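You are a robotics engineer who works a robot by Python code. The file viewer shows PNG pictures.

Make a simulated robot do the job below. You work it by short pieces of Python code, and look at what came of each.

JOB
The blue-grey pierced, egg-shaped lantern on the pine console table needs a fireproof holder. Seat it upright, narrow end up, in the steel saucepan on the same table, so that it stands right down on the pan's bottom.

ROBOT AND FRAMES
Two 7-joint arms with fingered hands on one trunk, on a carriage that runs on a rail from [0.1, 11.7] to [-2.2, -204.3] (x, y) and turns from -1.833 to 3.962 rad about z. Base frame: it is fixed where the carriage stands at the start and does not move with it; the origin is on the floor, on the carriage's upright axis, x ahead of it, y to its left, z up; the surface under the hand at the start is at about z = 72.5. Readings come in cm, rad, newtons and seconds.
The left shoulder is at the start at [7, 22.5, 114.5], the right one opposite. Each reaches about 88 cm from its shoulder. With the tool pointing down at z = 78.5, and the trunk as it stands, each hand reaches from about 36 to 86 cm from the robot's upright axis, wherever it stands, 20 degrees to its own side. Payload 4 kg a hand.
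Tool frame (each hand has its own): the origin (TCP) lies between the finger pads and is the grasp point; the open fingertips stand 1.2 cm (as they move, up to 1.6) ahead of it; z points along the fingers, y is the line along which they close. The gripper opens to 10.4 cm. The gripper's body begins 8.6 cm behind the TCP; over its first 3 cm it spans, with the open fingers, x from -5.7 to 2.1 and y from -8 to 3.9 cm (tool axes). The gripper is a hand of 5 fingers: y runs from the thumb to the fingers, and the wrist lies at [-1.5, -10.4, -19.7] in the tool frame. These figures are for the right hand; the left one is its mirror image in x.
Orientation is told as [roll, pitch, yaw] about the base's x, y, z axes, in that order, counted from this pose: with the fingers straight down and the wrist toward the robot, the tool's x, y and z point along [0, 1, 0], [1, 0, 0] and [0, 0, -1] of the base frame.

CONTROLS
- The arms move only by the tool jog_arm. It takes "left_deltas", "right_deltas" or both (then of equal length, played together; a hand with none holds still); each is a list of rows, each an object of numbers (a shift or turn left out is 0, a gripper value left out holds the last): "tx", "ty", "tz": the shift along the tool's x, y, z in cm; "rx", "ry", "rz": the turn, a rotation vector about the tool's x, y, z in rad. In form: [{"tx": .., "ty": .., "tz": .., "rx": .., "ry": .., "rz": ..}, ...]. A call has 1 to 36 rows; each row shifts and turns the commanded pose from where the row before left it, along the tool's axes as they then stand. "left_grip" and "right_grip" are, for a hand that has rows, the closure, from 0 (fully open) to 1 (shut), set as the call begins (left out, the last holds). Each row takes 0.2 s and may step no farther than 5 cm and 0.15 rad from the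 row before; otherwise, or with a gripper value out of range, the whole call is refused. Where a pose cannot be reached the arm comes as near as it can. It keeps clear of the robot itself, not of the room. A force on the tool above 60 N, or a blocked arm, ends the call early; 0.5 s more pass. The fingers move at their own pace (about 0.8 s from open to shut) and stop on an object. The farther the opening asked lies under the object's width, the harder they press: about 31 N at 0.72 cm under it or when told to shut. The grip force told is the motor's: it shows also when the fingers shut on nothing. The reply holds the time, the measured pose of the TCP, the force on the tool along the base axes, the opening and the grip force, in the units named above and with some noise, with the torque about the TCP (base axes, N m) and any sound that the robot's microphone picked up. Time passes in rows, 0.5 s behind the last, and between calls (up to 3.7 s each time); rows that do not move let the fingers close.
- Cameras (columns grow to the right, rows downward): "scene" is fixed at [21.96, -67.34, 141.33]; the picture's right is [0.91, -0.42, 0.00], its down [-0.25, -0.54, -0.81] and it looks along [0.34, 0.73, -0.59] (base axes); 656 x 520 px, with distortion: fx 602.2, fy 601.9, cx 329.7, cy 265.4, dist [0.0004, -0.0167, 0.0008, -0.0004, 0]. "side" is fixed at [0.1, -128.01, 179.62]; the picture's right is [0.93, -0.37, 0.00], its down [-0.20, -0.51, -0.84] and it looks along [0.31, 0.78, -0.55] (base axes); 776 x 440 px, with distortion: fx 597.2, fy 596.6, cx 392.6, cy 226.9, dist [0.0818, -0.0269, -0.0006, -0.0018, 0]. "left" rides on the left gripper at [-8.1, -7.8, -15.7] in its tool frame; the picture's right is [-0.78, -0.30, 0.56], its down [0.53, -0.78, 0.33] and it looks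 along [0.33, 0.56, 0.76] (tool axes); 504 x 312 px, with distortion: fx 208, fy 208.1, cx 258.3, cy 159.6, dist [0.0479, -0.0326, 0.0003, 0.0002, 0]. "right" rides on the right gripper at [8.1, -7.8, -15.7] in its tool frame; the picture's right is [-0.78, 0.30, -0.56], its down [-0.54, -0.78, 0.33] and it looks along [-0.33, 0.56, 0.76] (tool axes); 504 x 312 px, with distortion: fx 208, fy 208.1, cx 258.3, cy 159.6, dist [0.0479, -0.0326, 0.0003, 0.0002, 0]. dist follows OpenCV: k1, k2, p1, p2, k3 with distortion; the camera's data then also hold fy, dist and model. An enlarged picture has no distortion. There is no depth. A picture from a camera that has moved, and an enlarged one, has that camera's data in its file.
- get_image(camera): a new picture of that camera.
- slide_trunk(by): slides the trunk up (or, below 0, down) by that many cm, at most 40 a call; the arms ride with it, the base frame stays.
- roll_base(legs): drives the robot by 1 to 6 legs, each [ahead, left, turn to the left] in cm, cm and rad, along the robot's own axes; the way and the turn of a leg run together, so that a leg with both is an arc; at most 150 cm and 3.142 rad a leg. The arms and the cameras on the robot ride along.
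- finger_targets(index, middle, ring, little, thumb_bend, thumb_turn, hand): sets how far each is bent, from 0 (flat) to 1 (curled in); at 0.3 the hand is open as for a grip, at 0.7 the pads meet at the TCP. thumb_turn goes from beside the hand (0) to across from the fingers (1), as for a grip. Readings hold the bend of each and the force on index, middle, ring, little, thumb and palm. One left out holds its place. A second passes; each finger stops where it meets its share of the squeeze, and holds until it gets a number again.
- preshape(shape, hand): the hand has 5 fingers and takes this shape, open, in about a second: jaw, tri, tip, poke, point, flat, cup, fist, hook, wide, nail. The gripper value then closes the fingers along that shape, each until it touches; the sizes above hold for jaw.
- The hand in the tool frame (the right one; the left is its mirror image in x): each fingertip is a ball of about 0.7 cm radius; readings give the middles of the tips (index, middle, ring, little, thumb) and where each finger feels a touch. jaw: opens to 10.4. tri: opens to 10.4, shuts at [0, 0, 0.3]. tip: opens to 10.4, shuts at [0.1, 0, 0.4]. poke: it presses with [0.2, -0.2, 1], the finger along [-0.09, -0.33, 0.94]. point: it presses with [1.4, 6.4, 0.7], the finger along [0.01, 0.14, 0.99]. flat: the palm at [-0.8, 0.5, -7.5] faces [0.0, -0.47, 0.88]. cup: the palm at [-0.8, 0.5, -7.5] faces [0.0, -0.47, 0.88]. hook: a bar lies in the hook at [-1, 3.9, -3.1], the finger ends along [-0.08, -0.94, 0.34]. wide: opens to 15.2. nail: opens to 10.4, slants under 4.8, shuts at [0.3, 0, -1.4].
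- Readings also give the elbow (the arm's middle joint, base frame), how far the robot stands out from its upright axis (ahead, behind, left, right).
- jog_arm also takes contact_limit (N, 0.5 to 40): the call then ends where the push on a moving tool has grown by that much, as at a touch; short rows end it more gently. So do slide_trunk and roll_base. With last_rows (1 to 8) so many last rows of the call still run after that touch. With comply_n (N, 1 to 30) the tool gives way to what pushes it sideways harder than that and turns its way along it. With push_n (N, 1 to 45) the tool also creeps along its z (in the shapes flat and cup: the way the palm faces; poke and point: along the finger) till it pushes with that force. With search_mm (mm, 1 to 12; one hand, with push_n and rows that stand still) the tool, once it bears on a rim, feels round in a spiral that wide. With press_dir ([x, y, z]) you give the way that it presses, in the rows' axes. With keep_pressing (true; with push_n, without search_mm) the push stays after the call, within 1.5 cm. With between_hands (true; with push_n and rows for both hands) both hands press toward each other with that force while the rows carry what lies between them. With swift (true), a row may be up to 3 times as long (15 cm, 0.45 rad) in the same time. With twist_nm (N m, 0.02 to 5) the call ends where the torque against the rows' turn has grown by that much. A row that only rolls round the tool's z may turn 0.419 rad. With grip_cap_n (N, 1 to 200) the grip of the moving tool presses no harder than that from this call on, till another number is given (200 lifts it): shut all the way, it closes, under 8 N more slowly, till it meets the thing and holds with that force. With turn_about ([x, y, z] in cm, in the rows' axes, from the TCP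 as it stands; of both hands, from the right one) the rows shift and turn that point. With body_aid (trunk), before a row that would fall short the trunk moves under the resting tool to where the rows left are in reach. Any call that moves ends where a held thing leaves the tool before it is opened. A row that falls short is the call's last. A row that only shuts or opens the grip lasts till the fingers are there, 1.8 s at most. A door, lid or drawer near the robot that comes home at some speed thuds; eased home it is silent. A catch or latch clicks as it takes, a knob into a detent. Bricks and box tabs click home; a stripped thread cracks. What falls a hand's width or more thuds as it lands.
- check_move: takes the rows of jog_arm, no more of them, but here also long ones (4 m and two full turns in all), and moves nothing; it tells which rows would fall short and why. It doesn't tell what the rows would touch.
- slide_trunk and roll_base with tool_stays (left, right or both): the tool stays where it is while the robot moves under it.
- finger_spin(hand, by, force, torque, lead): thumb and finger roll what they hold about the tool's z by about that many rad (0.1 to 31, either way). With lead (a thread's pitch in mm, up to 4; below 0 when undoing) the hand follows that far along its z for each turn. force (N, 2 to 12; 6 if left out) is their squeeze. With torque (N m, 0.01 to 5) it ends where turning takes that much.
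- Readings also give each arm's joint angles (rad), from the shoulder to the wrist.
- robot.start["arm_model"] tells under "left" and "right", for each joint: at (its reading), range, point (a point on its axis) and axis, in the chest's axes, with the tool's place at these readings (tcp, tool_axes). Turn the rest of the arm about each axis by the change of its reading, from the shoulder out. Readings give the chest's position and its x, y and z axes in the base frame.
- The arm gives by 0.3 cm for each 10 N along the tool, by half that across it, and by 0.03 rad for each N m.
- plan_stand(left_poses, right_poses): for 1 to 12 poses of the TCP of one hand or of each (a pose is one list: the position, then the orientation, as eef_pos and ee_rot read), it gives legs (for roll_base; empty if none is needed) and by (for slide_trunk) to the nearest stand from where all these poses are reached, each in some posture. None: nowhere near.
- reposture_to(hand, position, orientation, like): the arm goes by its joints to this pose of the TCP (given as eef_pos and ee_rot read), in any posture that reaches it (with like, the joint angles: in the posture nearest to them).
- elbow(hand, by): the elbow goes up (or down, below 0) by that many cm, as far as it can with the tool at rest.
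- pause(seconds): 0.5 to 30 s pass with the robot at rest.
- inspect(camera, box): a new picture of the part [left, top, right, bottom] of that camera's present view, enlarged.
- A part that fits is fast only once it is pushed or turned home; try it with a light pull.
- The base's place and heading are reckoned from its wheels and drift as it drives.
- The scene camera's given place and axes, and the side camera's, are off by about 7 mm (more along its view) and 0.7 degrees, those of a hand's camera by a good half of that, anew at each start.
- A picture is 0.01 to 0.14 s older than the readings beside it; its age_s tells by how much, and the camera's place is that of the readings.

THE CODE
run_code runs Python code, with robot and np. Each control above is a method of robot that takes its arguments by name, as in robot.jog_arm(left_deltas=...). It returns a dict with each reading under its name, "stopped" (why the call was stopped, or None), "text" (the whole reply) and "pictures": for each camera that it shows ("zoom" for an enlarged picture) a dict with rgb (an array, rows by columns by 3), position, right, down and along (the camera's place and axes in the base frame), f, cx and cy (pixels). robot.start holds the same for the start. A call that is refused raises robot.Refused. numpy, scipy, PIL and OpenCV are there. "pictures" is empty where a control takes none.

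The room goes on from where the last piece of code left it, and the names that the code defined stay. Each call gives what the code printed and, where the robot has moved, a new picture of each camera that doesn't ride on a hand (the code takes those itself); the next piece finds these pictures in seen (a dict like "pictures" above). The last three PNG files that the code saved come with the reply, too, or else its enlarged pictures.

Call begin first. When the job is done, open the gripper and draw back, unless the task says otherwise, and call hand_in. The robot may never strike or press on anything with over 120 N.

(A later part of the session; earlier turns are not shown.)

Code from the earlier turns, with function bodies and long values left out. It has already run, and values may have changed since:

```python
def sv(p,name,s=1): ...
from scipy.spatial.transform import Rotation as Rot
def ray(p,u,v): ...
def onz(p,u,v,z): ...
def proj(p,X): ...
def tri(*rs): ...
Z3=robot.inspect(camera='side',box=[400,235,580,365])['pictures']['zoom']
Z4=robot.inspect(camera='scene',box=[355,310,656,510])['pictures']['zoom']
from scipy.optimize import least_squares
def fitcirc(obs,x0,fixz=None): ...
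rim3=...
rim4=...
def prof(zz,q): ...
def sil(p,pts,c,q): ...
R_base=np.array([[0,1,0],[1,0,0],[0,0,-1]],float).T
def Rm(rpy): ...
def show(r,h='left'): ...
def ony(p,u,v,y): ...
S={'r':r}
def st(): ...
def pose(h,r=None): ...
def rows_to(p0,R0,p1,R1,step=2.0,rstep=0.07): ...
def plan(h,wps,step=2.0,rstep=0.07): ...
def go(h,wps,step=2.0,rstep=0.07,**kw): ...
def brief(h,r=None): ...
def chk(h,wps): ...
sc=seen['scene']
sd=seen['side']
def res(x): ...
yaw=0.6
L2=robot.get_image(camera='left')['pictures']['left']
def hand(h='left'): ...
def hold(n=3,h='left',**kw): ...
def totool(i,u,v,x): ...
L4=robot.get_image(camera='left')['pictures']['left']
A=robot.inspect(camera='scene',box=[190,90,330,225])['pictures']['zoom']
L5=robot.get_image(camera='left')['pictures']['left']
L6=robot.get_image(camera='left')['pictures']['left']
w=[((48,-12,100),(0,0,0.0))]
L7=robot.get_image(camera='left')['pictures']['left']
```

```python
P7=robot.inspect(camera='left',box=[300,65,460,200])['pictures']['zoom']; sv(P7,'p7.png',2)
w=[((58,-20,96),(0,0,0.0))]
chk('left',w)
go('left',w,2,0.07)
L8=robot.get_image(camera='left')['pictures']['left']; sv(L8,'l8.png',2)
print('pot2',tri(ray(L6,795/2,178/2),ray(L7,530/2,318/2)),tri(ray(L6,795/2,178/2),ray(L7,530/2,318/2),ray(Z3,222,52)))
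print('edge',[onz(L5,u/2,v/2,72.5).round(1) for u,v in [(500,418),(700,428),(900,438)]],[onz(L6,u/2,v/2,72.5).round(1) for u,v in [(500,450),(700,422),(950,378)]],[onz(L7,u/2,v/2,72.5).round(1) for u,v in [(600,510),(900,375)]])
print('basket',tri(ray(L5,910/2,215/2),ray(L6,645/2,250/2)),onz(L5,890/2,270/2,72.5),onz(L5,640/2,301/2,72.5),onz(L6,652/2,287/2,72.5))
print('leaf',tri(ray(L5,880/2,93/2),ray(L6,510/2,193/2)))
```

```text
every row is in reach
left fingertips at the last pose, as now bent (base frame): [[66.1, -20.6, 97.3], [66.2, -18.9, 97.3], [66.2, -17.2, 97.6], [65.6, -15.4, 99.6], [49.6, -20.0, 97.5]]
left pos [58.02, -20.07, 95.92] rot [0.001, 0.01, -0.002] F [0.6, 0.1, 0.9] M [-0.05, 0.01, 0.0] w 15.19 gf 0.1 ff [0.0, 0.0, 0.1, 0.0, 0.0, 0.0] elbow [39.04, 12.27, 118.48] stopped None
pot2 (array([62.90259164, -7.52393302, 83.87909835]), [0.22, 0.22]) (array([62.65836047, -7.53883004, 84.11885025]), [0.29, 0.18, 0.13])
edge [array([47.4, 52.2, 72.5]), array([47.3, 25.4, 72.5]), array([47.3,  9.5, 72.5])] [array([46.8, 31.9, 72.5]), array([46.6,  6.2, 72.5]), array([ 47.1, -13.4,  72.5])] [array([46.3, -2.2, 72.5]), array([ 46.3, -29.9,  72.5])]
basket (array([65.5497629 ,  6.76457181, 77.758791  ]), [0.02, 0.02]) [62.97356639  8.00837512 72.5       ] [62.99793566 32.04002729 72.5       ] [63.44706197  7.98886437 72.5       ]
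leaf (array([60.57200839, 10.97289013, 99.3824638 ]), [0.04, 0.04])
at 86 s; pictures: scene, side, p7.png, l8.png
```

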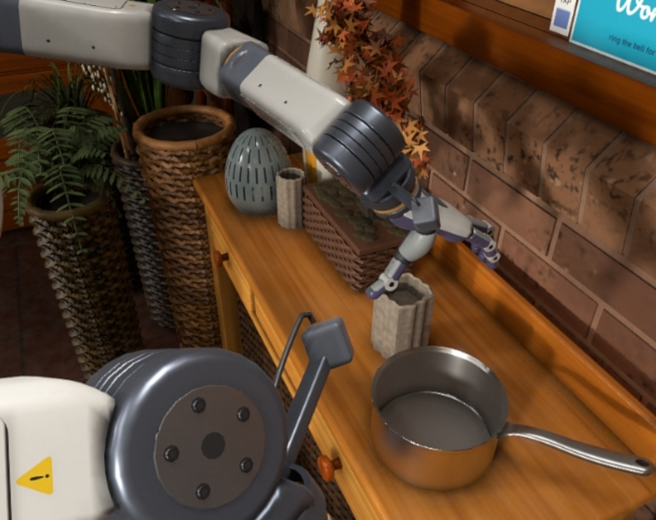

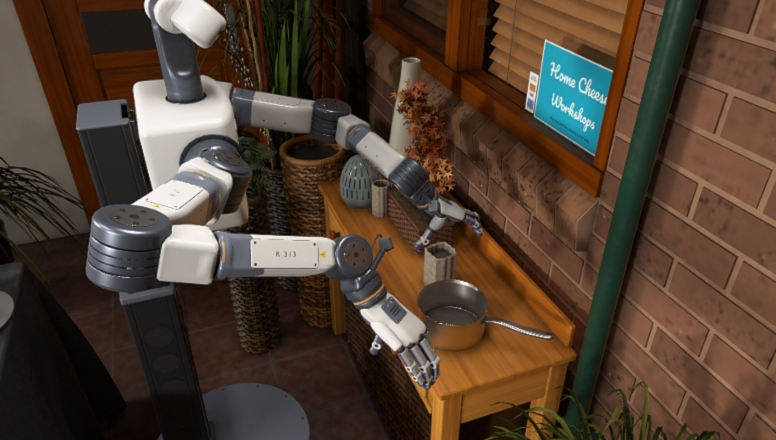

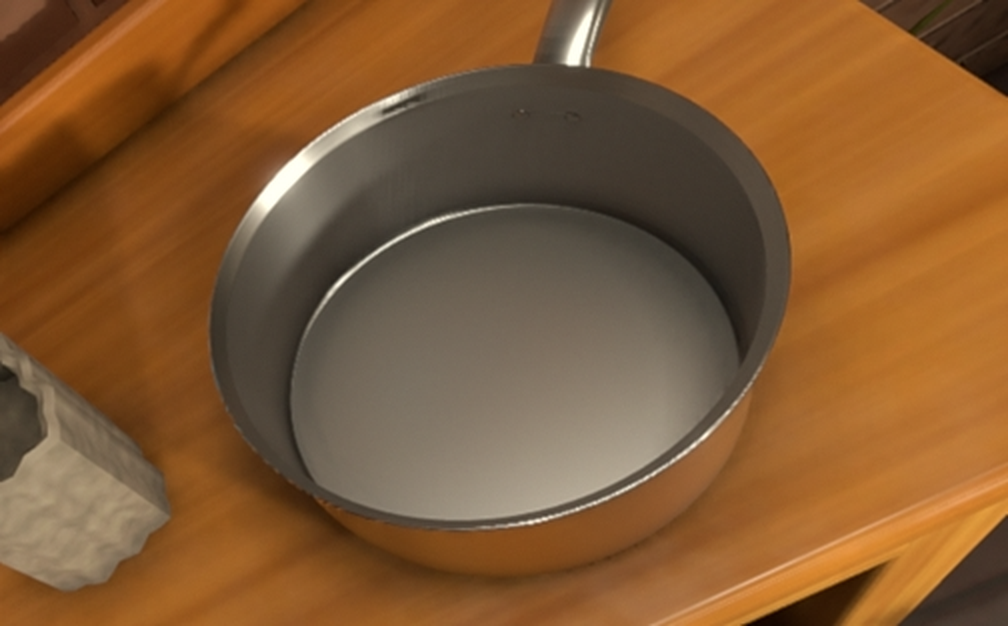

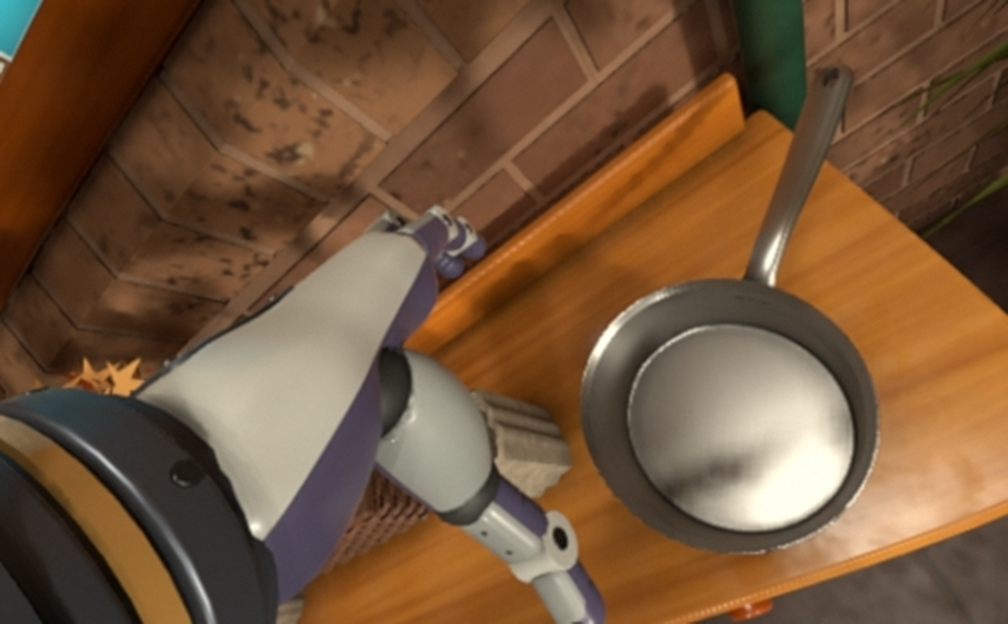

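```python
P8=robot.inspect(camera='left',box=[280,128,450,288])['pictures']['zoom']; sv(P8,'p8.png',2)
r7=np.array([(209,330),(222,255),(265,185),(330,128),(420,85),(520,64),(620,72),(700,105),(760,165),(790,250),(775,340),(720,425),(640,482),(540,521),(440,529),(340,507),(260,455),(222,395)])/2
r8=np.array([(582,400),(595,345),(640,300),(720,279),(790,295),(850,345),(879,420),(865,485),(820,533),(750,554),(680,542),(620,500),(590,450)])/2
b7=np.array([(290,400),(305,325),(350,268),(430,220),(520,204),(610,215),(690,262),(735,330)])/2
b8=np.array([(629,415),(645,362),(690,330),(740,324),(800,345),(845,395),(853,445),(830,500),(770,530),(700,520),(650,478)])/2
print('rim hand',fitcirc([(P7,r7),(L8,r8)],[57,-24,81,9]))
print('rim all',fitcirc([(P7,r7),(L8,r8),(Z3,rim3),(Z4,rim4)],[57,-24,81,9]))
print('floor hand',fitcirc([(P7,b7),(L8,b8)],[57,-24,73,8]))
for zz in (80,80.5,81,81.5): print(zz,fitcirc([(P7,r7)],[57,-24,81,9],zz),fitcirc([(L8,r8)],[57,-24,81,9],zz),fitcirc([(Z4,rim4)],[57,-24,81,9],zz))
for zz in (72.5,73,73.5): print(zz,fitcirc([(P7,b7)],[57,-24,81,9],zz),fitcirc([(L8,b8)],[57,-24,81,9],zz))
T,Rl=pose('left'); tips=T+np.array(S['r']['left_fingertips'])@Rl.T
c=proj(sc,tips.mean(0))[0]
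A=robot.inspect(camera='scene',box=[350,190,520,320])['pictures']['zoom']; sv(A,'a.png',1.5); print(proj(A,tips)*1.5)
```

```text
rim hand (array([ 57.9 , -25.58,  81.56,   8.85]), np.float64(0.15))
rim all (array([ 57.58, -25.48,  81.51,   8.83]), np.float64(0.72))
floor hand (array([ 58.07, -25.62,  72.56,   8.27]), np.float64(0.15))
80 (array([ 58.74, -25.81, -21.28,   9.27]), np.float64(0.07)) (array([ 58.25, -25.48,  81.02,   9.29]), np.float64(0.17)) (array([ 57.97, -23.96,  81.  ,   8.99]), np.float64(0.22))
80.5 (array([ 58.48, -25.73,  80.8 ,   9.14]), np.float64(0.07)) (array([ 58.13, -25.52,  81.  ,   9.14]), np.float64(0.17)) (array([ 57.68, -24.31,  81.  ,   8.92]), np.float64(0.22))
81 (array([ 58.22, -25.65,  80.7 ,   9.01]), np.float64(0.07)) (array([ 58.  , -25.57,  81.01,   8.99]), np.float64(0.17)) (array([ 57.39, -24.67,  81.  ,   8.85]), np.float64(0.21))
81.5 (array([ 57.96, -25.57,  80.99,   8.88]), np.float64(0.07)) (array([ 57.88, -25.61, 592.56,   8.85]), np.float64(0.17)) (array([ 57.09, -25.02,  80.99,   8.77]), np.float64(0.21))
72.5 (array([ 58.19, -25.63,  82.59,   8.22]), np.float64(0.09)) (array([ 58.06, -25.65, 183.67,   8.28]), np.float64(0.12))
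73 (array([ 57.98, -25.56,  82.58,   8.13]), np.float64(0.09)) (array([ 57.96, -25.68,  81.01,   8.18]), np.float64(0.12))
73.5 (array([ 57.77, -25.5 ,  84.17,   8.03]), np.float64(0.09)) (array([ 57.86, -25.72,  81.04,   8.07]), np.float64(0.12))
[[842.91657704 421.31345655]
 [802.1837063  380.55570615]
 [753.92311456 331.92698261]
 [702.41976265 225.88713985]
 [152.83344343 596.81786956]]
at 86 s; pictures: p8.png, a.png
```

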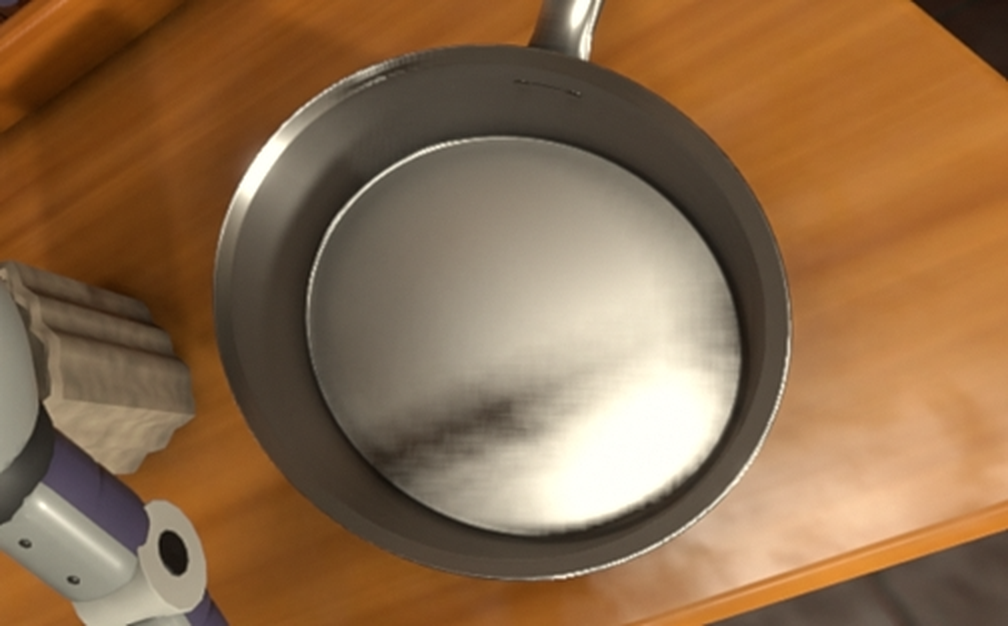

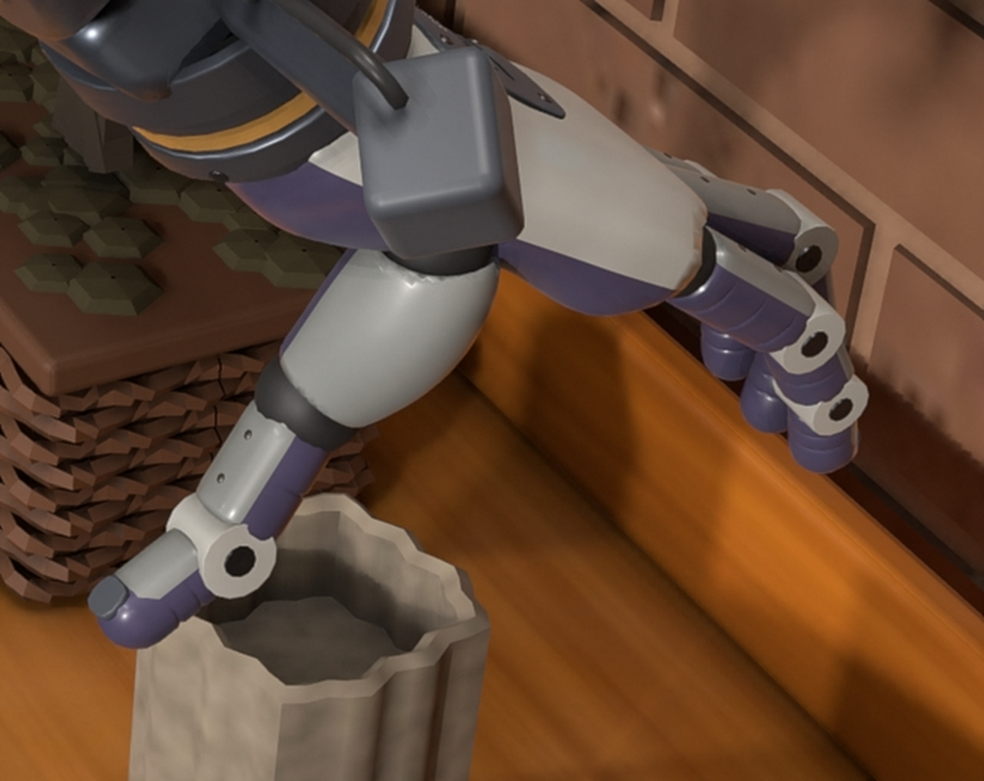

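```python
PAN=np.array([57.8,-25.55])
go('left',[((47,-10,102),(0,0,0.0)),((43,10,106),(0,0,0.0))],2.5,0.07)
S['r']=robot.preshape(shape='cup',hand='left'); brief('left'); hand()
T,Rl=pose('left'); c2=proj(sd,T+Rl@np.array([0,2,-5]))[0]
P=robot.inspect(camera='side',box=[int(c2[0]-50),int(c2[1]-35),int(c2[0]+50),int(c2[1]+35)])['pictures']['zoom']; sv(P,'h1.png',1.3)
S['r']=robot.finger_targets(index=0.15,middle=0.15,ring=0.15,little=0.15,thumb_bend=0.3,thumb_turn=0.0,hand='left'); brief('left'); hand(); print(S['r']['left_shape'])
P=robot.inspect(camera='side',box=[int(c2[0]-50),int(c2[1]-35),int(c2[0]+50),int(c2[1]+35)])['pictures']['zoom']; sv(P,'h2.png',1.3)
P=robot.get_image(camera='left')['pictures']['left']; sv(P,'l.png',2)
```

```text
left pos [42.79, 9.94, 105.6] rot [-0.007, -0.003, -0.001] F [0.3, 0.1, -0.1] M [-0.01, 0.01, -0.01] w 15.19 gf 0.0 ff [0.0, 0.1, 0.0, 0.0, 0.0, 0.0] elbow [33.46, 43.61, 122.6] stopped None
left pos [42.78, 9.97, 105.62] rot [-0.007, -0.003, -0.001] F [0.6, -0.7, -0.2] M [0.03, 0.01, 0.02] w 5.63 gf 0.0 ff [0.1, 0.0, 0.0, 0.1, 0.1, 0.0] elbow [33.76, 43.65, 122.83] stopped None
bend [0.0, 0.0, 0.0, 0.0, 0.32, 0.34] tips [[-1.9, 9.95, -2.84], [0.87, 10.88, -2.34], [3.76, 9.92, -2.61], [6.02, 7.49, -3.55], [-6.01, 3.53, -3.31]] 
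touch None
left pos [42.78, 9.98, 105.62] rot [-0.007, -0.003, -0.001] F [0.4, -0.9, -0.1] M [-0.02, 0.03, 0.01] w 14.37 gf 0.1 ff [0.0, 0.0, 0.0, 0.0, 0.1, 0.1] elbow [33.76, 43.65, 122.83] stopped None
bend [0.17, 0.15, 0.15, 0.16, 0.33, 0.0] tips [[-0.85, 7.58, -0.64], [1.07, 8.49, -0.29], [2.98, 8.01, -0.8], [5.1, 6.71, -2.7], [-10.75, -2.39, -7.83]] 
touch None
fingers
at 92 s; pictures: scene, side, h1.png, h2.png, l.png
```

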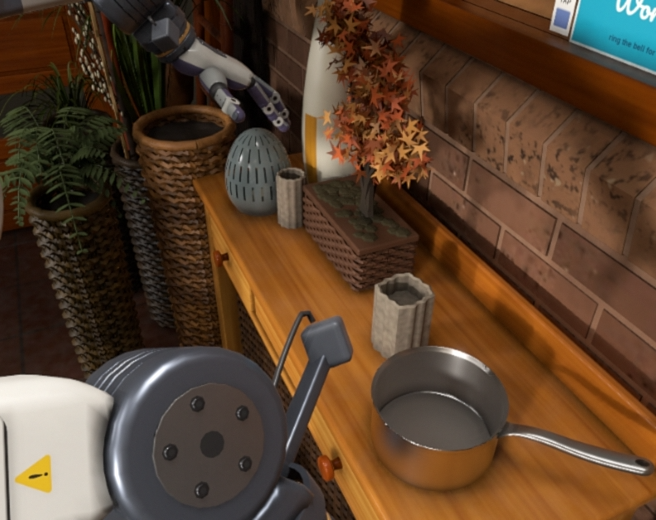

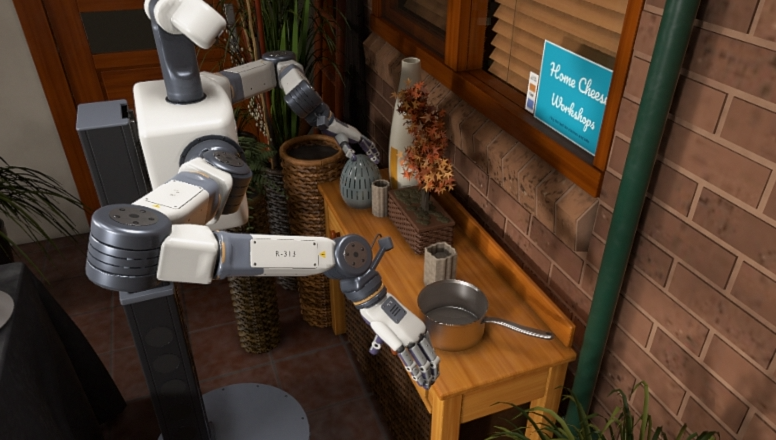

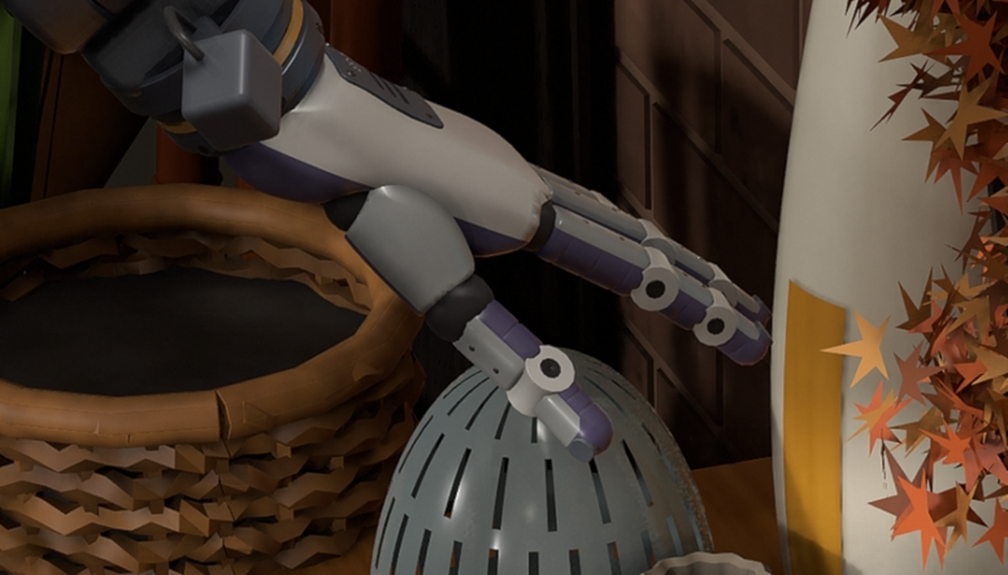

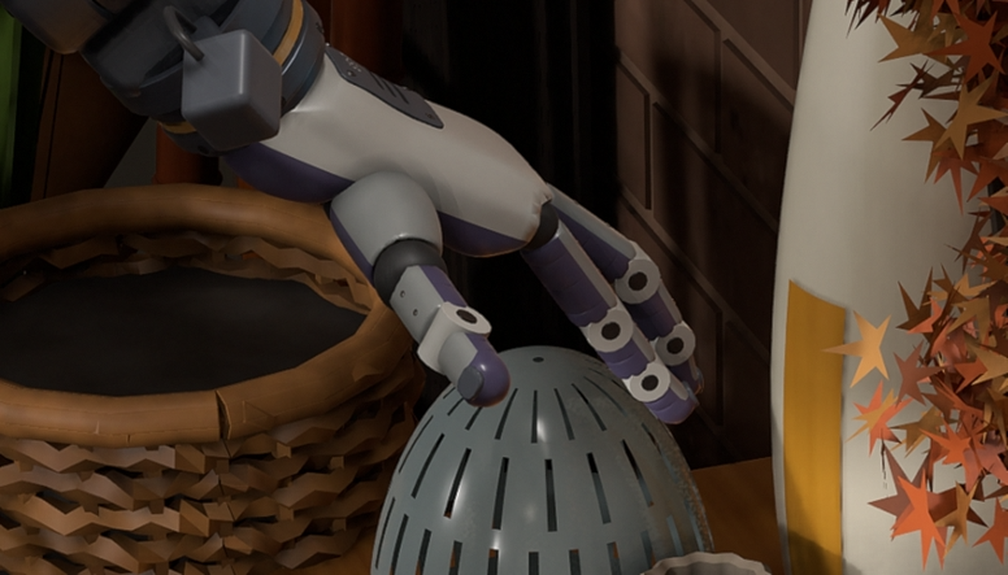

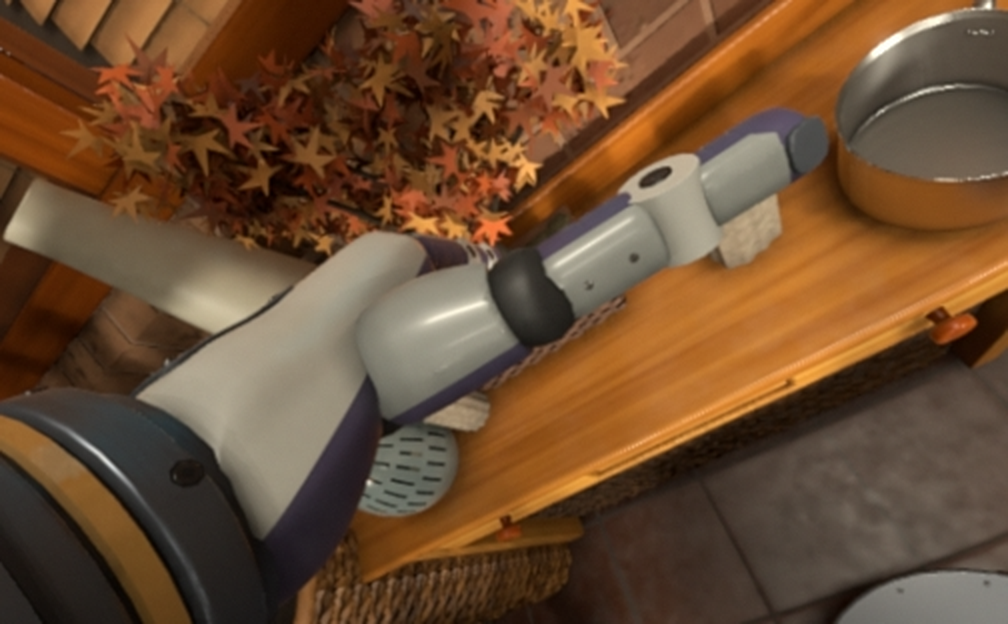

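```python
for h in ('left','right'):
    robot.preshape(shape='wide',hand=h)
    S['r']=robot.finger_targets(thumb_bend=0.3,thumb_turn=0.45,hand=h); brief(h); hand(h)
AM=robot.start['arm_model']
def fk(h,q,chest,head):
    m=AM[h]; Rr=np.eye(3); t=np.zeros(3); pts=[]
    for i in range(7):
        a=np.array(m['axis'][i]);a=a/np.linalg.norm(a);p=np.array(m['point'][i])
        pts.append(Rr@p+t)
        Ri=Rot.from_rotvec(a*(q[i]-m['at'][i])).as_matrix()
        t=Rr@(p-Ri@p)+t; Rr=Rr@Ri
    H=Rot.from_euler('z',head).as_matrix()
    return H@(Rr@np.array(m['tcp'])+t)+chest, H@Rr@np.array(m['tool_axes']).T, np.array(pts)@H.T+chest
r=S['r']
for h in ('left','right'):
    p,Rr,pts=fk(h,r[h+'_joint angles'],np.array(r['chest position']),0); print(p.round(2),r[h+'_eef_pos'],pts[3].round(1),r[h+'_elbow'])
def ik(h,p,Rt,chest,head,q0,elb=None,wq=0.3):
    lo,hi=np.array(AM[h]['range']).T
    def res(q):
        P,Rr,pts=fk(h,q,chest,head)
        e=list(P-p)+list(30*Rot.from_matrix(Rr.T@Rt).as_rotvec())+list(wq*0.1*(q-q0))
        if elb is not None: e+=list(0.02*(pts[3]-elb))
        return e
    s=least_squares(res,np.clip(q0,lo+0.06,hi-0.06),bounds=(lo+0.05,hi-0.05))
    return s.x,np.linalg.norm(s.fun[:6]),fk(h,s.x,chest,head)[2]
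def Rhand(h,psi,gam=np.radians(30),beta=np.radians(15)):
    i=np.array([0,-1.,0]) if h=='left' else np.array([0,1.,0]); dn=np.array([0,0,-1.])
    z=np.cos(gam)*i+np.sin(gam)*dn; y=np.cos(gam)*dn-np.sin(gam)*i
    return Rot.from_euler('z',psi).as_matrix()@Rot.from_euler('y',-beta).as_matrix()@np.stack([np.cross(y,z),y,z],1)
def rpy(Rr): return Rot.from_matrix(Rr@R_base.T).as_euler('xyz')
MID={'left':np.array([1.08,8.25,-1.35]),'right':np.array([-1.08,8.25,-1.35])}
def hp(h,c,zc,rad,psi,**k):
    Rr=Rhand(h,psi,**k); sg=1 if h=='left' else -1
    tip=np.array([c[0],c[1],zc])+sg*rad*np.array([-np.sin(psi),np.cos(psi),0])
    return tip-Rr@MID[h],Rr
EGG=np.array([57.8,45.3])
for head,zch,psi in [(0,124.4,-0.45),(0.2,124.4,-0.45),(0.2,115,-0.45),(0.35,118,-0.45)]:
    ch=np.array([0.1,11.6,zch])
    for h in ('left','right'):
        p,Rr=hp(h,EGG,81.8,7.6,psi)
        q,e,pts=ik(h,p,Rr,ch,head,np.array([0.9,0.7,-0.4,1.2,0.0,-1.2,0.0]))
        print(head,zch,h,'tcp',p.round(1),'err',round(e,2),'q',q.round(2),'elbow',pts[3].round(0),'wrist',pts[5].round(0))
```

```text
left pos [42.78, 9.97, 105.62] rot [-0.005, -0.003, 0.0] F [-0.2, 0.0, -0.4] M [0.03, 0.01, 0.0] w 13.37 gf 0.1 ff [0.0, 0.0, 0.1, 0.1, 0.0, 0.0] elbow [33.38, 43.47, 122.91] stopped None
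bend [0.14, 0.16, 0.13, 0.0, 0.3, 0.65] tips [[-0.61, 8.24, -1.43], [1.08, 8.28, -1.28], [2.71, 8.43, -1.65], [4.6, 7.73, -3.67], [-5.1, -5.85, -0.83]] 
touch None
right pos [30.2, -58.25, 102.1] rot [0.001, 0.004, -0.899] F [-0.2, 0.0, 0.1] M [0.0, 0.0, 0.01] w 13.38 gf 0.1 ff [0.1, 0.1, 0.1, 0.1, 0.0, 0.0] elbow [-7.86, -52.24, 132.7] stopped None
bend [0.14, 0.16, 0.13, 0.0, 0.3, 0.67] tips [[0.57, 8.27, -1.51], [-1.05, 8.34, -1.27], [-2.79, 8.25, -1.74], [-4.56, 7.79, -3.83], [4.81, -5.97, -0.73]] 
touch None
[ 42.74  10.02 105.79] [42.78, 9.98, 105.62] [ 33.7  43.5 122.9] [33.38, 43.47, 122.91]
[ 30.2  -58.17 102.18] [30.2, -58.25, 102.1] [ -7.7 -52.2 132.5] [-7.86, -52.24, 132.7]
0 124.4 left tcp [58.2 47.7 88.3] err 0.0 q [ 0.72  0.37  0.3   0.98  0.54 -1.91  0.74] elbow [ 29.  47. 102.] wrist [ 58.  61. 106.]
0 124.4 right tcp [56.2 43.5 88.3] err 5.11 q [ 0.77 -0.35 -1.02  1.03  0.33 -1.23  2.95] elbow [ 30.   2. 103.] wrist [ 46.  30. 106.]
0.2 124.4 left tcp [58.2 47.7 88.3] err 0.0 q [ 0.94  0.21  0.1   0.67  0.5  -1.77  0.7 ] elbow [ 29.  48. 106.] wrist [ 58.  61. 106.]
0.2 124.4 right tcp [56.2 43.5 88.3] err 1.26 q [ 0.65 -0.35 -0.72  1.11  0.02 -1.37  2.95] elbow [ 29.   8. 100.] wrist [ 46.  34. 106.]
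0.2 115 left tcp [58.2 47.7 88.3] err 0.0 q [ 0.99  0.27 -0.01  0.86  0.66 -1.96  0.87] elbow [29. 49. 99.] wrist [ 58.  61. 106.]
0.2 115 right tcp [56.2 43.5 88.3] err 1.74 q [ 0.77 -0.35 -0.71  1.25  0.1  -1.59  2.95] elbow [31.  8. 93.] wrist [ 46.  34. 106.]
0.35 118 left tcp [58.2 47.7 88.3] err 0.0 q [ 1.17  0.06  0.03  0.44  0.46 -1.76  0.7 ] elbow [ 28.  48. 107.] wrist [ 58.  61. 106.]
0.35 118 right tcp [56.2 43.5 88.3] err 0.0 q [ 0.62 -0.35 -0.5   1.35 -0.14 -1.6   2.89] elbow [29. 11. 93.] wrist [ 45.  36. 106.]
at 97 s; pictures: scene, side
```

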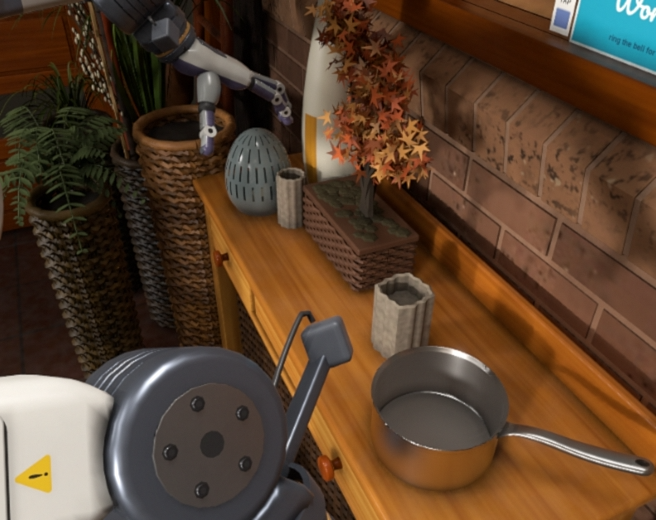

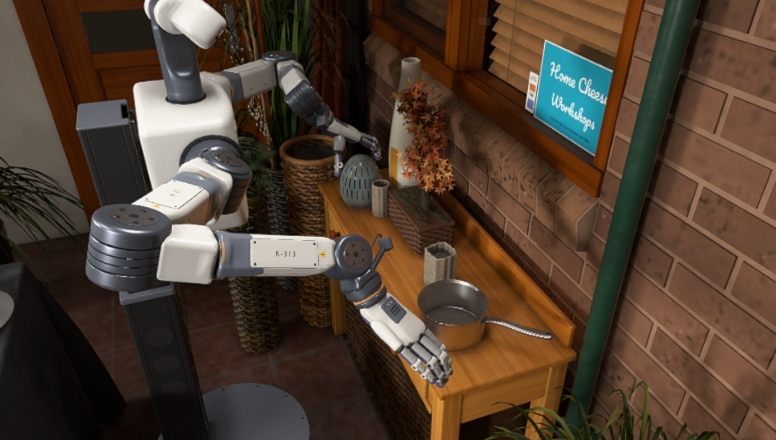

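```python
def postures(h,p,Rr,ch,head,q0=None):
    lo,hi=np.array(AM[h]['range']).T; out=[]
    q=np.array([0.9,0.7,-0.4,1.2,0.0,-1.2,1.5]) if q0 is None else q0
    for j3 in np.arange(0.6,-1.9,-0.3):
        def res(x):
            P,R2,pts=fk(h,x,ch,head)
            return list(P-p)+list(30*Rot.from_matrix(R2.T@Rr).as_rotvec())+[3*(x[2]-j3)]
        s=least_squares(res,np.clip(q,lo+0.02,hi-0.02),bounds=(lo,hi),max_nfev=30)
        if np.linalg.norm(s.fun[:6])<0.3:
            q=s.x; out.append((round(float(np.min(np.minimum(q-lo,hi-q))),2),q.round(2),fk(h,q,ch,head)[2][3].round(0)))
    return out
def report(c,psi,head,ch,**k):
    print('egg',c,'psi',psi,'head',head,'chest',ch,k)
    for h in ('left','right'):
        p,Rr=hp(h,c,81.8,7.6,psi,**k); o=postures(h,p,Rr,np.array(ch,float),head)
        print('  ',h,max(o,key=lambda a:a[0]) if o else None)
report(EGG,-0.45,0.3,(0.1,11.6,122))
report(EGG,-0.45,0.4,(0.1,11.6,120))
report((52.5,47),0.2,0.55,(0.1,11.6,124))
report((53,8),0,0,(0.1,8,124))
report((53,8),0,0,(0.1,8,114))
report(PAN,0,0,(-0.3,-25.5,124))
```

```text
egg [57.8 45.3] psi -0.45 head 0.3 chest (0.1, 11.6, 122) {}
   left (0.45, array([ 1.18,  0.3 , -0.9 ,  0.48,  1.4 , -1.54,  0.82]), array([ 27.,  53., 111.]))
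   right (0.05, array([ 0.62, -0.33, -0.6 ,  1.24, -0.08, -1.49,  2.95]), array([29., 10., 97.]))
egg [57.8 45.3] psi -0.45 head 0.4 chest (0.1, 11.6, 120) {}
   left None
   right (0.0, array([ 0.53, -0.4 , -0.35,  1.38, -0.28, -1.56,  2.78]), array([26., 13., 94.]))
egg (52.5, 47) psi 0.2 head 0.55 chest (0.1, 11.6, 124) {}
   left (0.89, array([ 1.22,  0.49, -1.5 ,  1.16,  1.67, -1.01,  1.72]), array([ 12.,  62., 113.]))
   right (0.49, array([ 0.57,  0.12, -0.6 ,  1.54,  0.45, -1.46,  2.51]), array([36.,  4., 96.]))
egg (53, 8) psi 0 head 0 chest (0.1, 8, 124) {}
   left (0.56, array([ 0.63,  0.53, -0.9 ,  1.82,  0.87, -1.32,  2.44]), array([ 26.,  46., 101.]))
   right (0.56, array([ 0.63,  0.53, -0.9 ,  1.82,  0.87, -1.32,  2.44]), array([ 26., -30., 101.]))
egg (53, 8) psi 0 head 0 chest (0.1, 8, 114) {}
   left (0.43, array([ 0.84,  0.57, -0.9 ,  1.94,  1.04, -1.48,  2.58]), array([30., 48., 95.]))
   right (0.43, array([ 0.84,  0.57, -0.9 ,  1.94,  1.04, -1.48,  2.58]), array([ 30., -32.,  95.]))
egg [ 57.8  -25.55] psi 0 head 0 chest (-0.3, -25.5, 124) {}
   left (0.66, array([ 0.73,  0.47, -0.9 ,  1.63,  0.93, -1.29,  2.34]), array([ 28.,  11., 102.]))
   right (0.66, array([ 0.73,  0.47, -0.9 ,  1.63,  0.93, -1.29,  2.34]), array([ 28., -62., 102.]))
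at 97 s; pictures: none, as the robot has not moved
```

```python
st(); hand('left'); hand('right')
S['r']=robot.preshape(shape='wide',hand='left'); hand()
yaw=0.4; Rg=Rm((0,0,yaw))
go('left',[((43,28,105),(0,0,0.3)),((50,42,102),(0,0,yaw)),((57.7,44.4,96),(0,0,yaw)),((57.7,44.4,90.3),(0,0,yaw))],2,0.07)
L9=robot.get_image(camera='left')['pictures']['left']; sv(L9,'l.png',2)
print(proj(L9,onz(L4,512/2,387/2,89.9))*2)
```

```text
bend [0.14, 0.16, 0.13, 0.0, 0.32, 0.48] tips [[-0.61, 8.24, -1.43], [1.08, 8.28, -1.28], [2.71, 8.43, -1.65], [4.6, 7.73, -3.67], [-7.74, -5.39, -2.59]] 
touch None
bend [0.14, 0.16, 0.13, 0.0, 0.32, 0.54] tips [[0.57, 8.27, -1.51], [-1.05, 8.34, -1.27], [-2.79, 8.25, -1.74], [-4.56, 7.79, -3.83], [6.9, -5.59, -1.88]] 
touch None
bend [0.15, 0.16, 0.13, 0.0, 0.0, 1.0] tips [[-0.59, 8.16, -1.48], [1.08, 8.28, -1.28], [2.74, 8.28, -1.69], [4.61, 7.79, -3.87], [-0.21, -8.43, -1.52]] 
touch None
left pos [57.57, 44.58, 90.61] rot [0.0, -0.004, 0.408] F [-0.3, 0.0, -1.0] M [-0.03, 0.01, -0.04] w 15.19 gf 0.0 ff [0.1, 0.0, 0.0, 0.0, 0.0, 0.1] elbow [19.2, 54.23, 119.9] stopped None
[[518.21128407 390.85573284]]
at 104 s; pictures: scene, side, l.png
```

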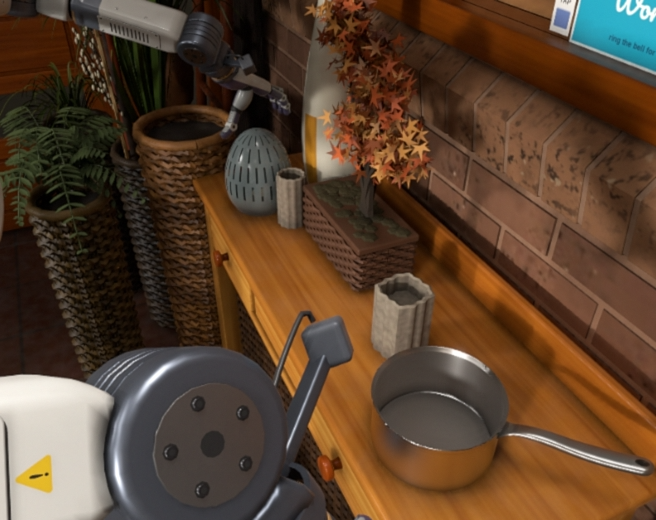

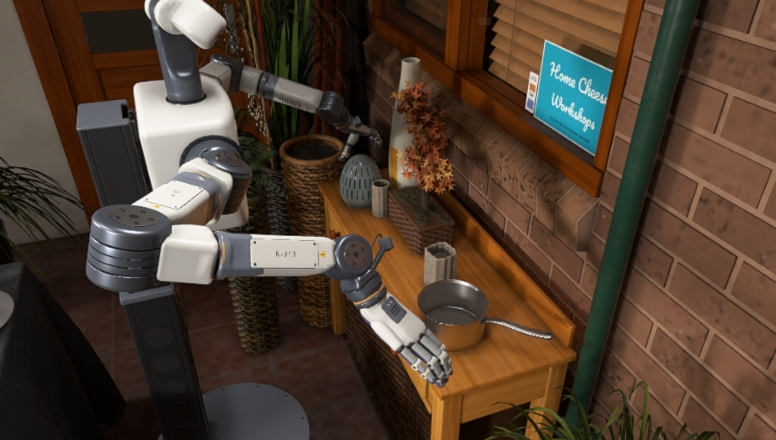

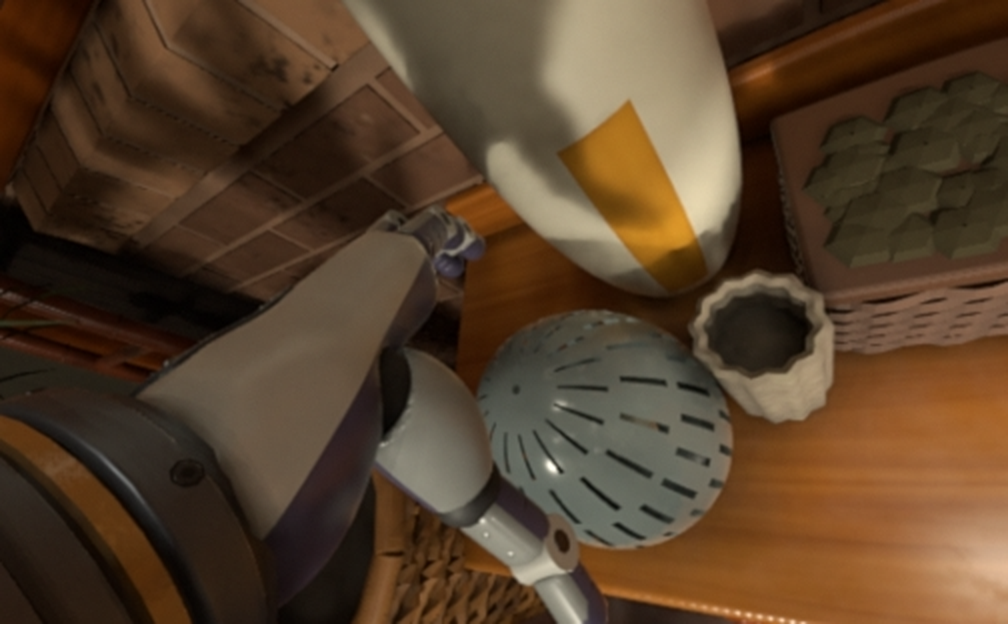

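```python
bias=Rm((0,0,0.6)).T@(np.array([57.56,45.1,89.9])-onz(L2,508/2,391/2,89.9)); print(bias)
C=(onz(L9,516/2,389/2,89.9)+Rg@bias)[:2]; print(C)
tcp=C-(Rg@np.array([0.45,0.4,0]))[:2]
go('left',[((tcp[0],tcp[1],86),(0,0,yaw))],1.0,0.08,contact_limit=3)
go('left',[((tcp[0],tcp[1],83.9),(0,0,yaw))],0.3,0.08,contact_limit=2)
hold(10,left_grip=1.0,grip_cap_n=5)
hold(6,left_grip=1.0,grip_cap_n=22)
def rel(h,d,n,tail=2,**kw):
    T,Rl=pose(h); t=Rl.T@np.array(d,float)/n
    S['r']=robot.jog_arm(**{h+'_deltas':[dict(tx=float(t[0]),ty=float(t[1]),tz=float(t[2]))]*n+[dict(tz=0.0)]*tail},**kw); brief(h); return S['r']
rel('left',(0,0,0.2),1,3)
A0=robot.inspect(camera='scene',box=[180,100,320,235])['pictures']['zoom']; sv(A0,'a0.png',1.2)
for i in range(2):
    rel('left',(-1.0,0,0),5,3); hand()
A=robot.inspect(camera='scene',box=[180,100,320,235])['pictures']['zoom']; sv(A,'a.png',1.2)
```

```text
[ 0.30137    -0.44378604  0.        ]
[57.79916648 45.45612888]
left pos [57.64, 44.88, 85.97] rot [0.0, -0.002, 0.401] F [-0.7, -0.5, 0.4] M [0.01, -0.03, -0.01] w 15.19 gf 0.0 ff [0.0, 0.1, 0.1, 0.0, 0.0, 0.0] elbow [20.34, 53.23, 118.5] stopped None
left pos [57.78, 44.99, 83.96] rot [0.0, -0.002, 0.401] F [-0.4, 0.0, 0.1] M [-0.02, 0.0, 0.0] w 15.19 gf 0.2 ff [0.0, 0.0, 0.1, 0.0, 0.1, 0.1] elbow [20.83, 52.82, 117.9] stopped None
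left pos [57.7, 44.88, 83.97] rot [0.001, -0.004, 0.399] F [2.0, 1.8, 2.3] M [-0.04, 0.07, -0.03] w 12.17 gf 4.8 ff [2.8, 0.8, 1.4, 0.0, 2.9, 0.0] elbow [20.83, 52.82, 117.9] stopped None
bend [0.25, 0.24, 0.26, 0.24, 0.06, 0.98] tips [[-0.58, 6.85, -0.42], [1.03, 7.03, -0.3], [2.75, 6.68, -0.28], [4.34, 6.22, -2.16], [0.02, -6.64, -0.17]] 
touch [[-0.49, 6.46, -0.22], [1.09, 6.48, -0.13], [2.59, 6.05, -0.12], None, [0.0, -6.06, 0.06]]
left pos [57.63, 44.72, 83.87] rot [0.001, -0.004, 0.398] F [0.8, 0.9, 3.2] M [-0.01, 0.03, -0.08] w 12.16 gf 21.7 ff [10.4, 4.1, 4.1, 0.1, 17.3, 0.0] elbow [20.83, 52.82, 117.9] stopped None
bend [0.25, 0.25, 0.26, 0.24, 0.14, 0.98] tips [[-0.59, 6.73, -0.33], [1.11, 6.88, -0.27], [2.75, 6.68, -0.28], [4.34, 6.22, -2.16], [0.02, -6.43, -0.16]] 
touch [[-0.5, 6.39, -0.06], [1.07, 6.53, -0.18], [2.6, 6.07, -0.1], None, [-0.04, -5.9, 0.07]]
left pos [57.61, 44.73, 83.91] rot [0.001, 0.0, 0.397] F [1.8, 0.9, 1.6] M [0.03, 0.03, -0.06] w 12.06 gf 21.6 ff [10.5, 4.2, 4.1, 0.0, 17.9, 0.0] elbow [20.83, 52.82, 117.9] stopped None
left pos [56.76, 44.89, 84.29] rot [0.001, -0.007, 0.399] F [3.1, -0.4, 1.6] M [0.03, -0.03, -0.05] w 11.94 gf 22.5 ff [11.3, 4.5, 3.4, 0.0, 16.3, 0.0] elbow [20.12, 53.13, 118.04] stopped None
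bend [0.26, 0.25, 0.27, 0.29, 0.13, 0.97] tips [[-0.71, 6.73, -0.26], [1.08, 6.87, -0.25], [2.69, 6.55, -0.38], [4.22, 5.86, -2.0], [-0.01, -6.49, -0.09]] 
touch [[-0.6, 6.26, -0.06], [0.96, 6.45, 0.01], [2.57, 6.15, -0.08], None, [0.04, -5.91, 0.16]]
left pos [55.84, 44.92, 84.29] rot [0.001, -0.007, 0.399] F [2.8, 0.5, 2.2] M [0.06, -0.14, -0.05] w 11.98 gf 22.0 ff [11.7, 4.2, 4.1, 0.0, 16.0, 0.0] elbow [19.24, 53.53, 118.28] stopped None
bend [0.26, 0.25, 0.27, 0.28, 0.17, 0.97] tips [[-0.71, 6.73, -0.26], [1.08, 6.87, -0.25], [2.69, 6.55, -0.38], [4.22, 5.86, -2.0], [-0.19, -6.26, -0.1]] 
touch [[-0.44, 6.26, -0.11], [1.1, 6.42, -0.12], [2.68, 5.93, -0.15], None, [0.0, -5.92, 0.1]]
at 117 s; pictures: scene, side, a0.png, a.png
```

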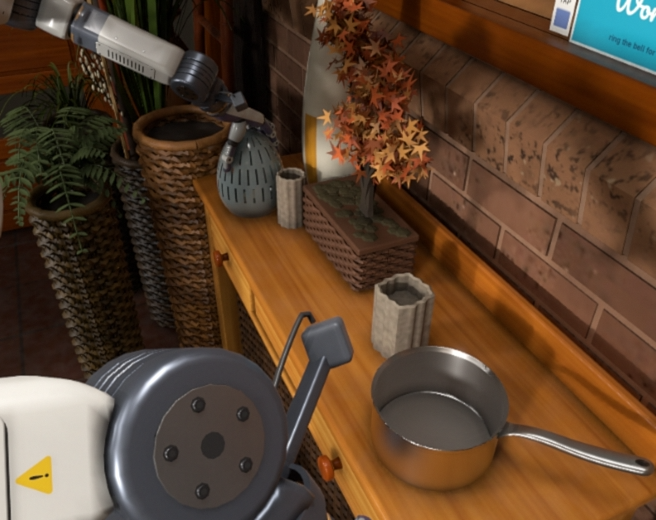

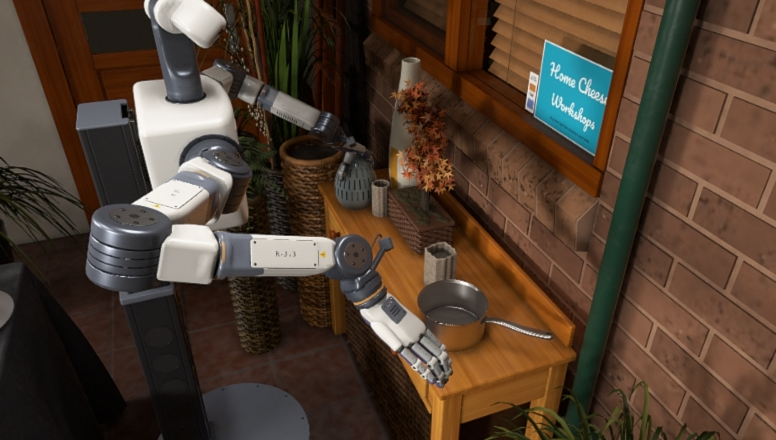

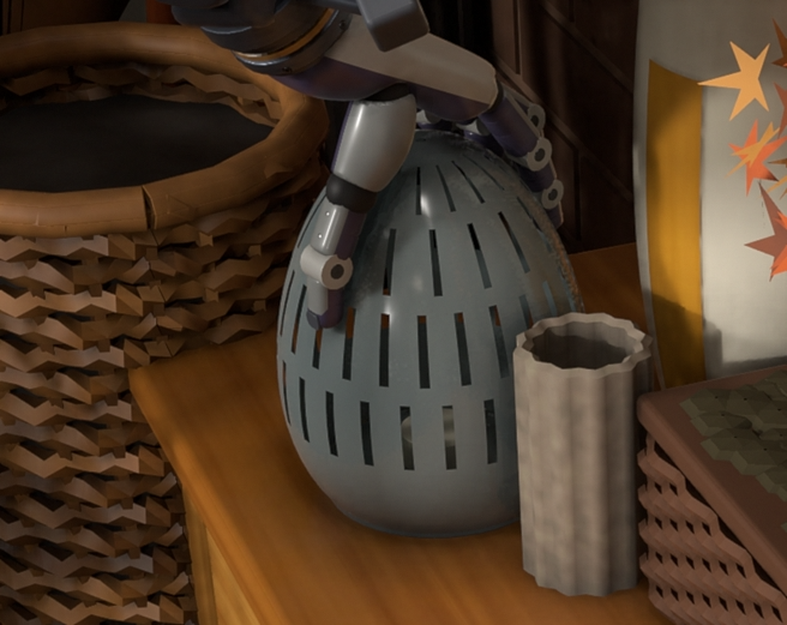

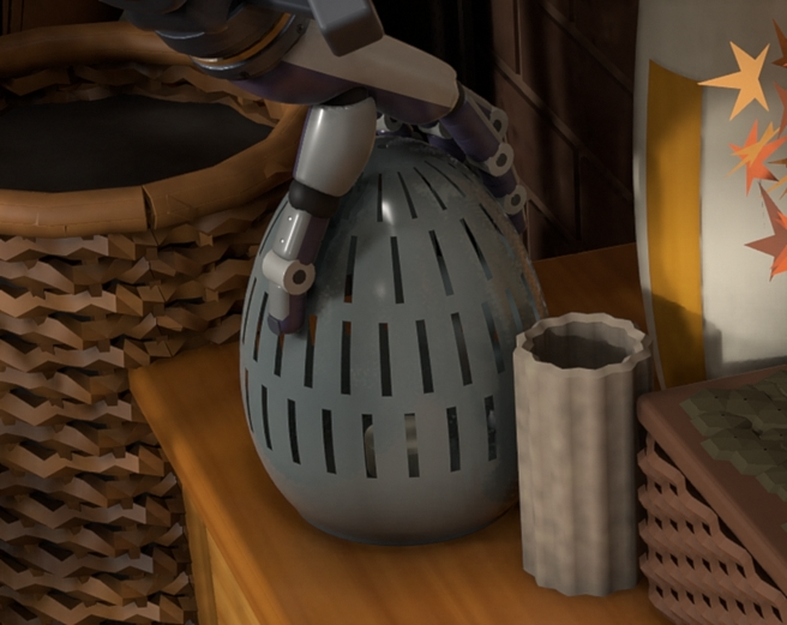

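```python
def tcp_for(c,yw,z=84.2): 
    o=Rm((0,0,yw))@np.array([0.45,0.3,0]); return (c[0]-o[0],c[1]-o[1],z)
chk('left',[(tcp_for((52,45),0.9),(0,0,0.9)),(tcp_for((50.2,41),1.0),(0,0,1.0)),(tcp_for((50.2,29),1.0),(0,0,1.0)),(tcp_for((52.5,12),1.0),(0,0,1.0))])
go('left',[(tcp_for((52,45),0.9),(0,0,0.9))],0.25,0.03,contact_limit=6); hand()
A=robot.inspect(camera='scene',box=[170,110,310,245])['pictures']['zoom']; sv(A,'a.png',1.2)
La=robot.get_image(camera='left')['pictures']['left']; sv(La,'l.png',2)
```

```text
every row is in reach
left fingertips at the last pose, as now bent (base frame): [[56.7, 16.8, 84.3], [55.3, 17.9, 84.3], [53.7, 18.4, 84.4], [52.0, 18.7, 86.1], [49.1, 6.2, 84.3]]
left pos [52.1, 44.62, 84.2] rot [0.003, -0.004, 0.899] F [4.7, 2.7, 4.0] M [0.18, -0.12, -0.07] w 11.89 gf 22.2 ff [12.1, 4.2, 6.2, 0.0, 17.0, 0.0] elbow [19.92, 53.14, 117.37] stopped None
bend [0.26, 0.25, 0.27, 0.27, 0.38, 0.97] tips [[-0.64, 6.71, -0.16], [1.13, 6.77, -0.12], [2.7, 6.39, -0.22], [4.3, 5.95, -2.11], [-0.19, -6.26, -0.1]] 
touch [[-0.46, 6.33, -0.11], [1.13, 6.37, 0.01], [2.63, 5.96, -0.04], None, [-0.09, -5.79, 0.11]]
at 121 s; pictures: scene, side, a.png, l.png
```

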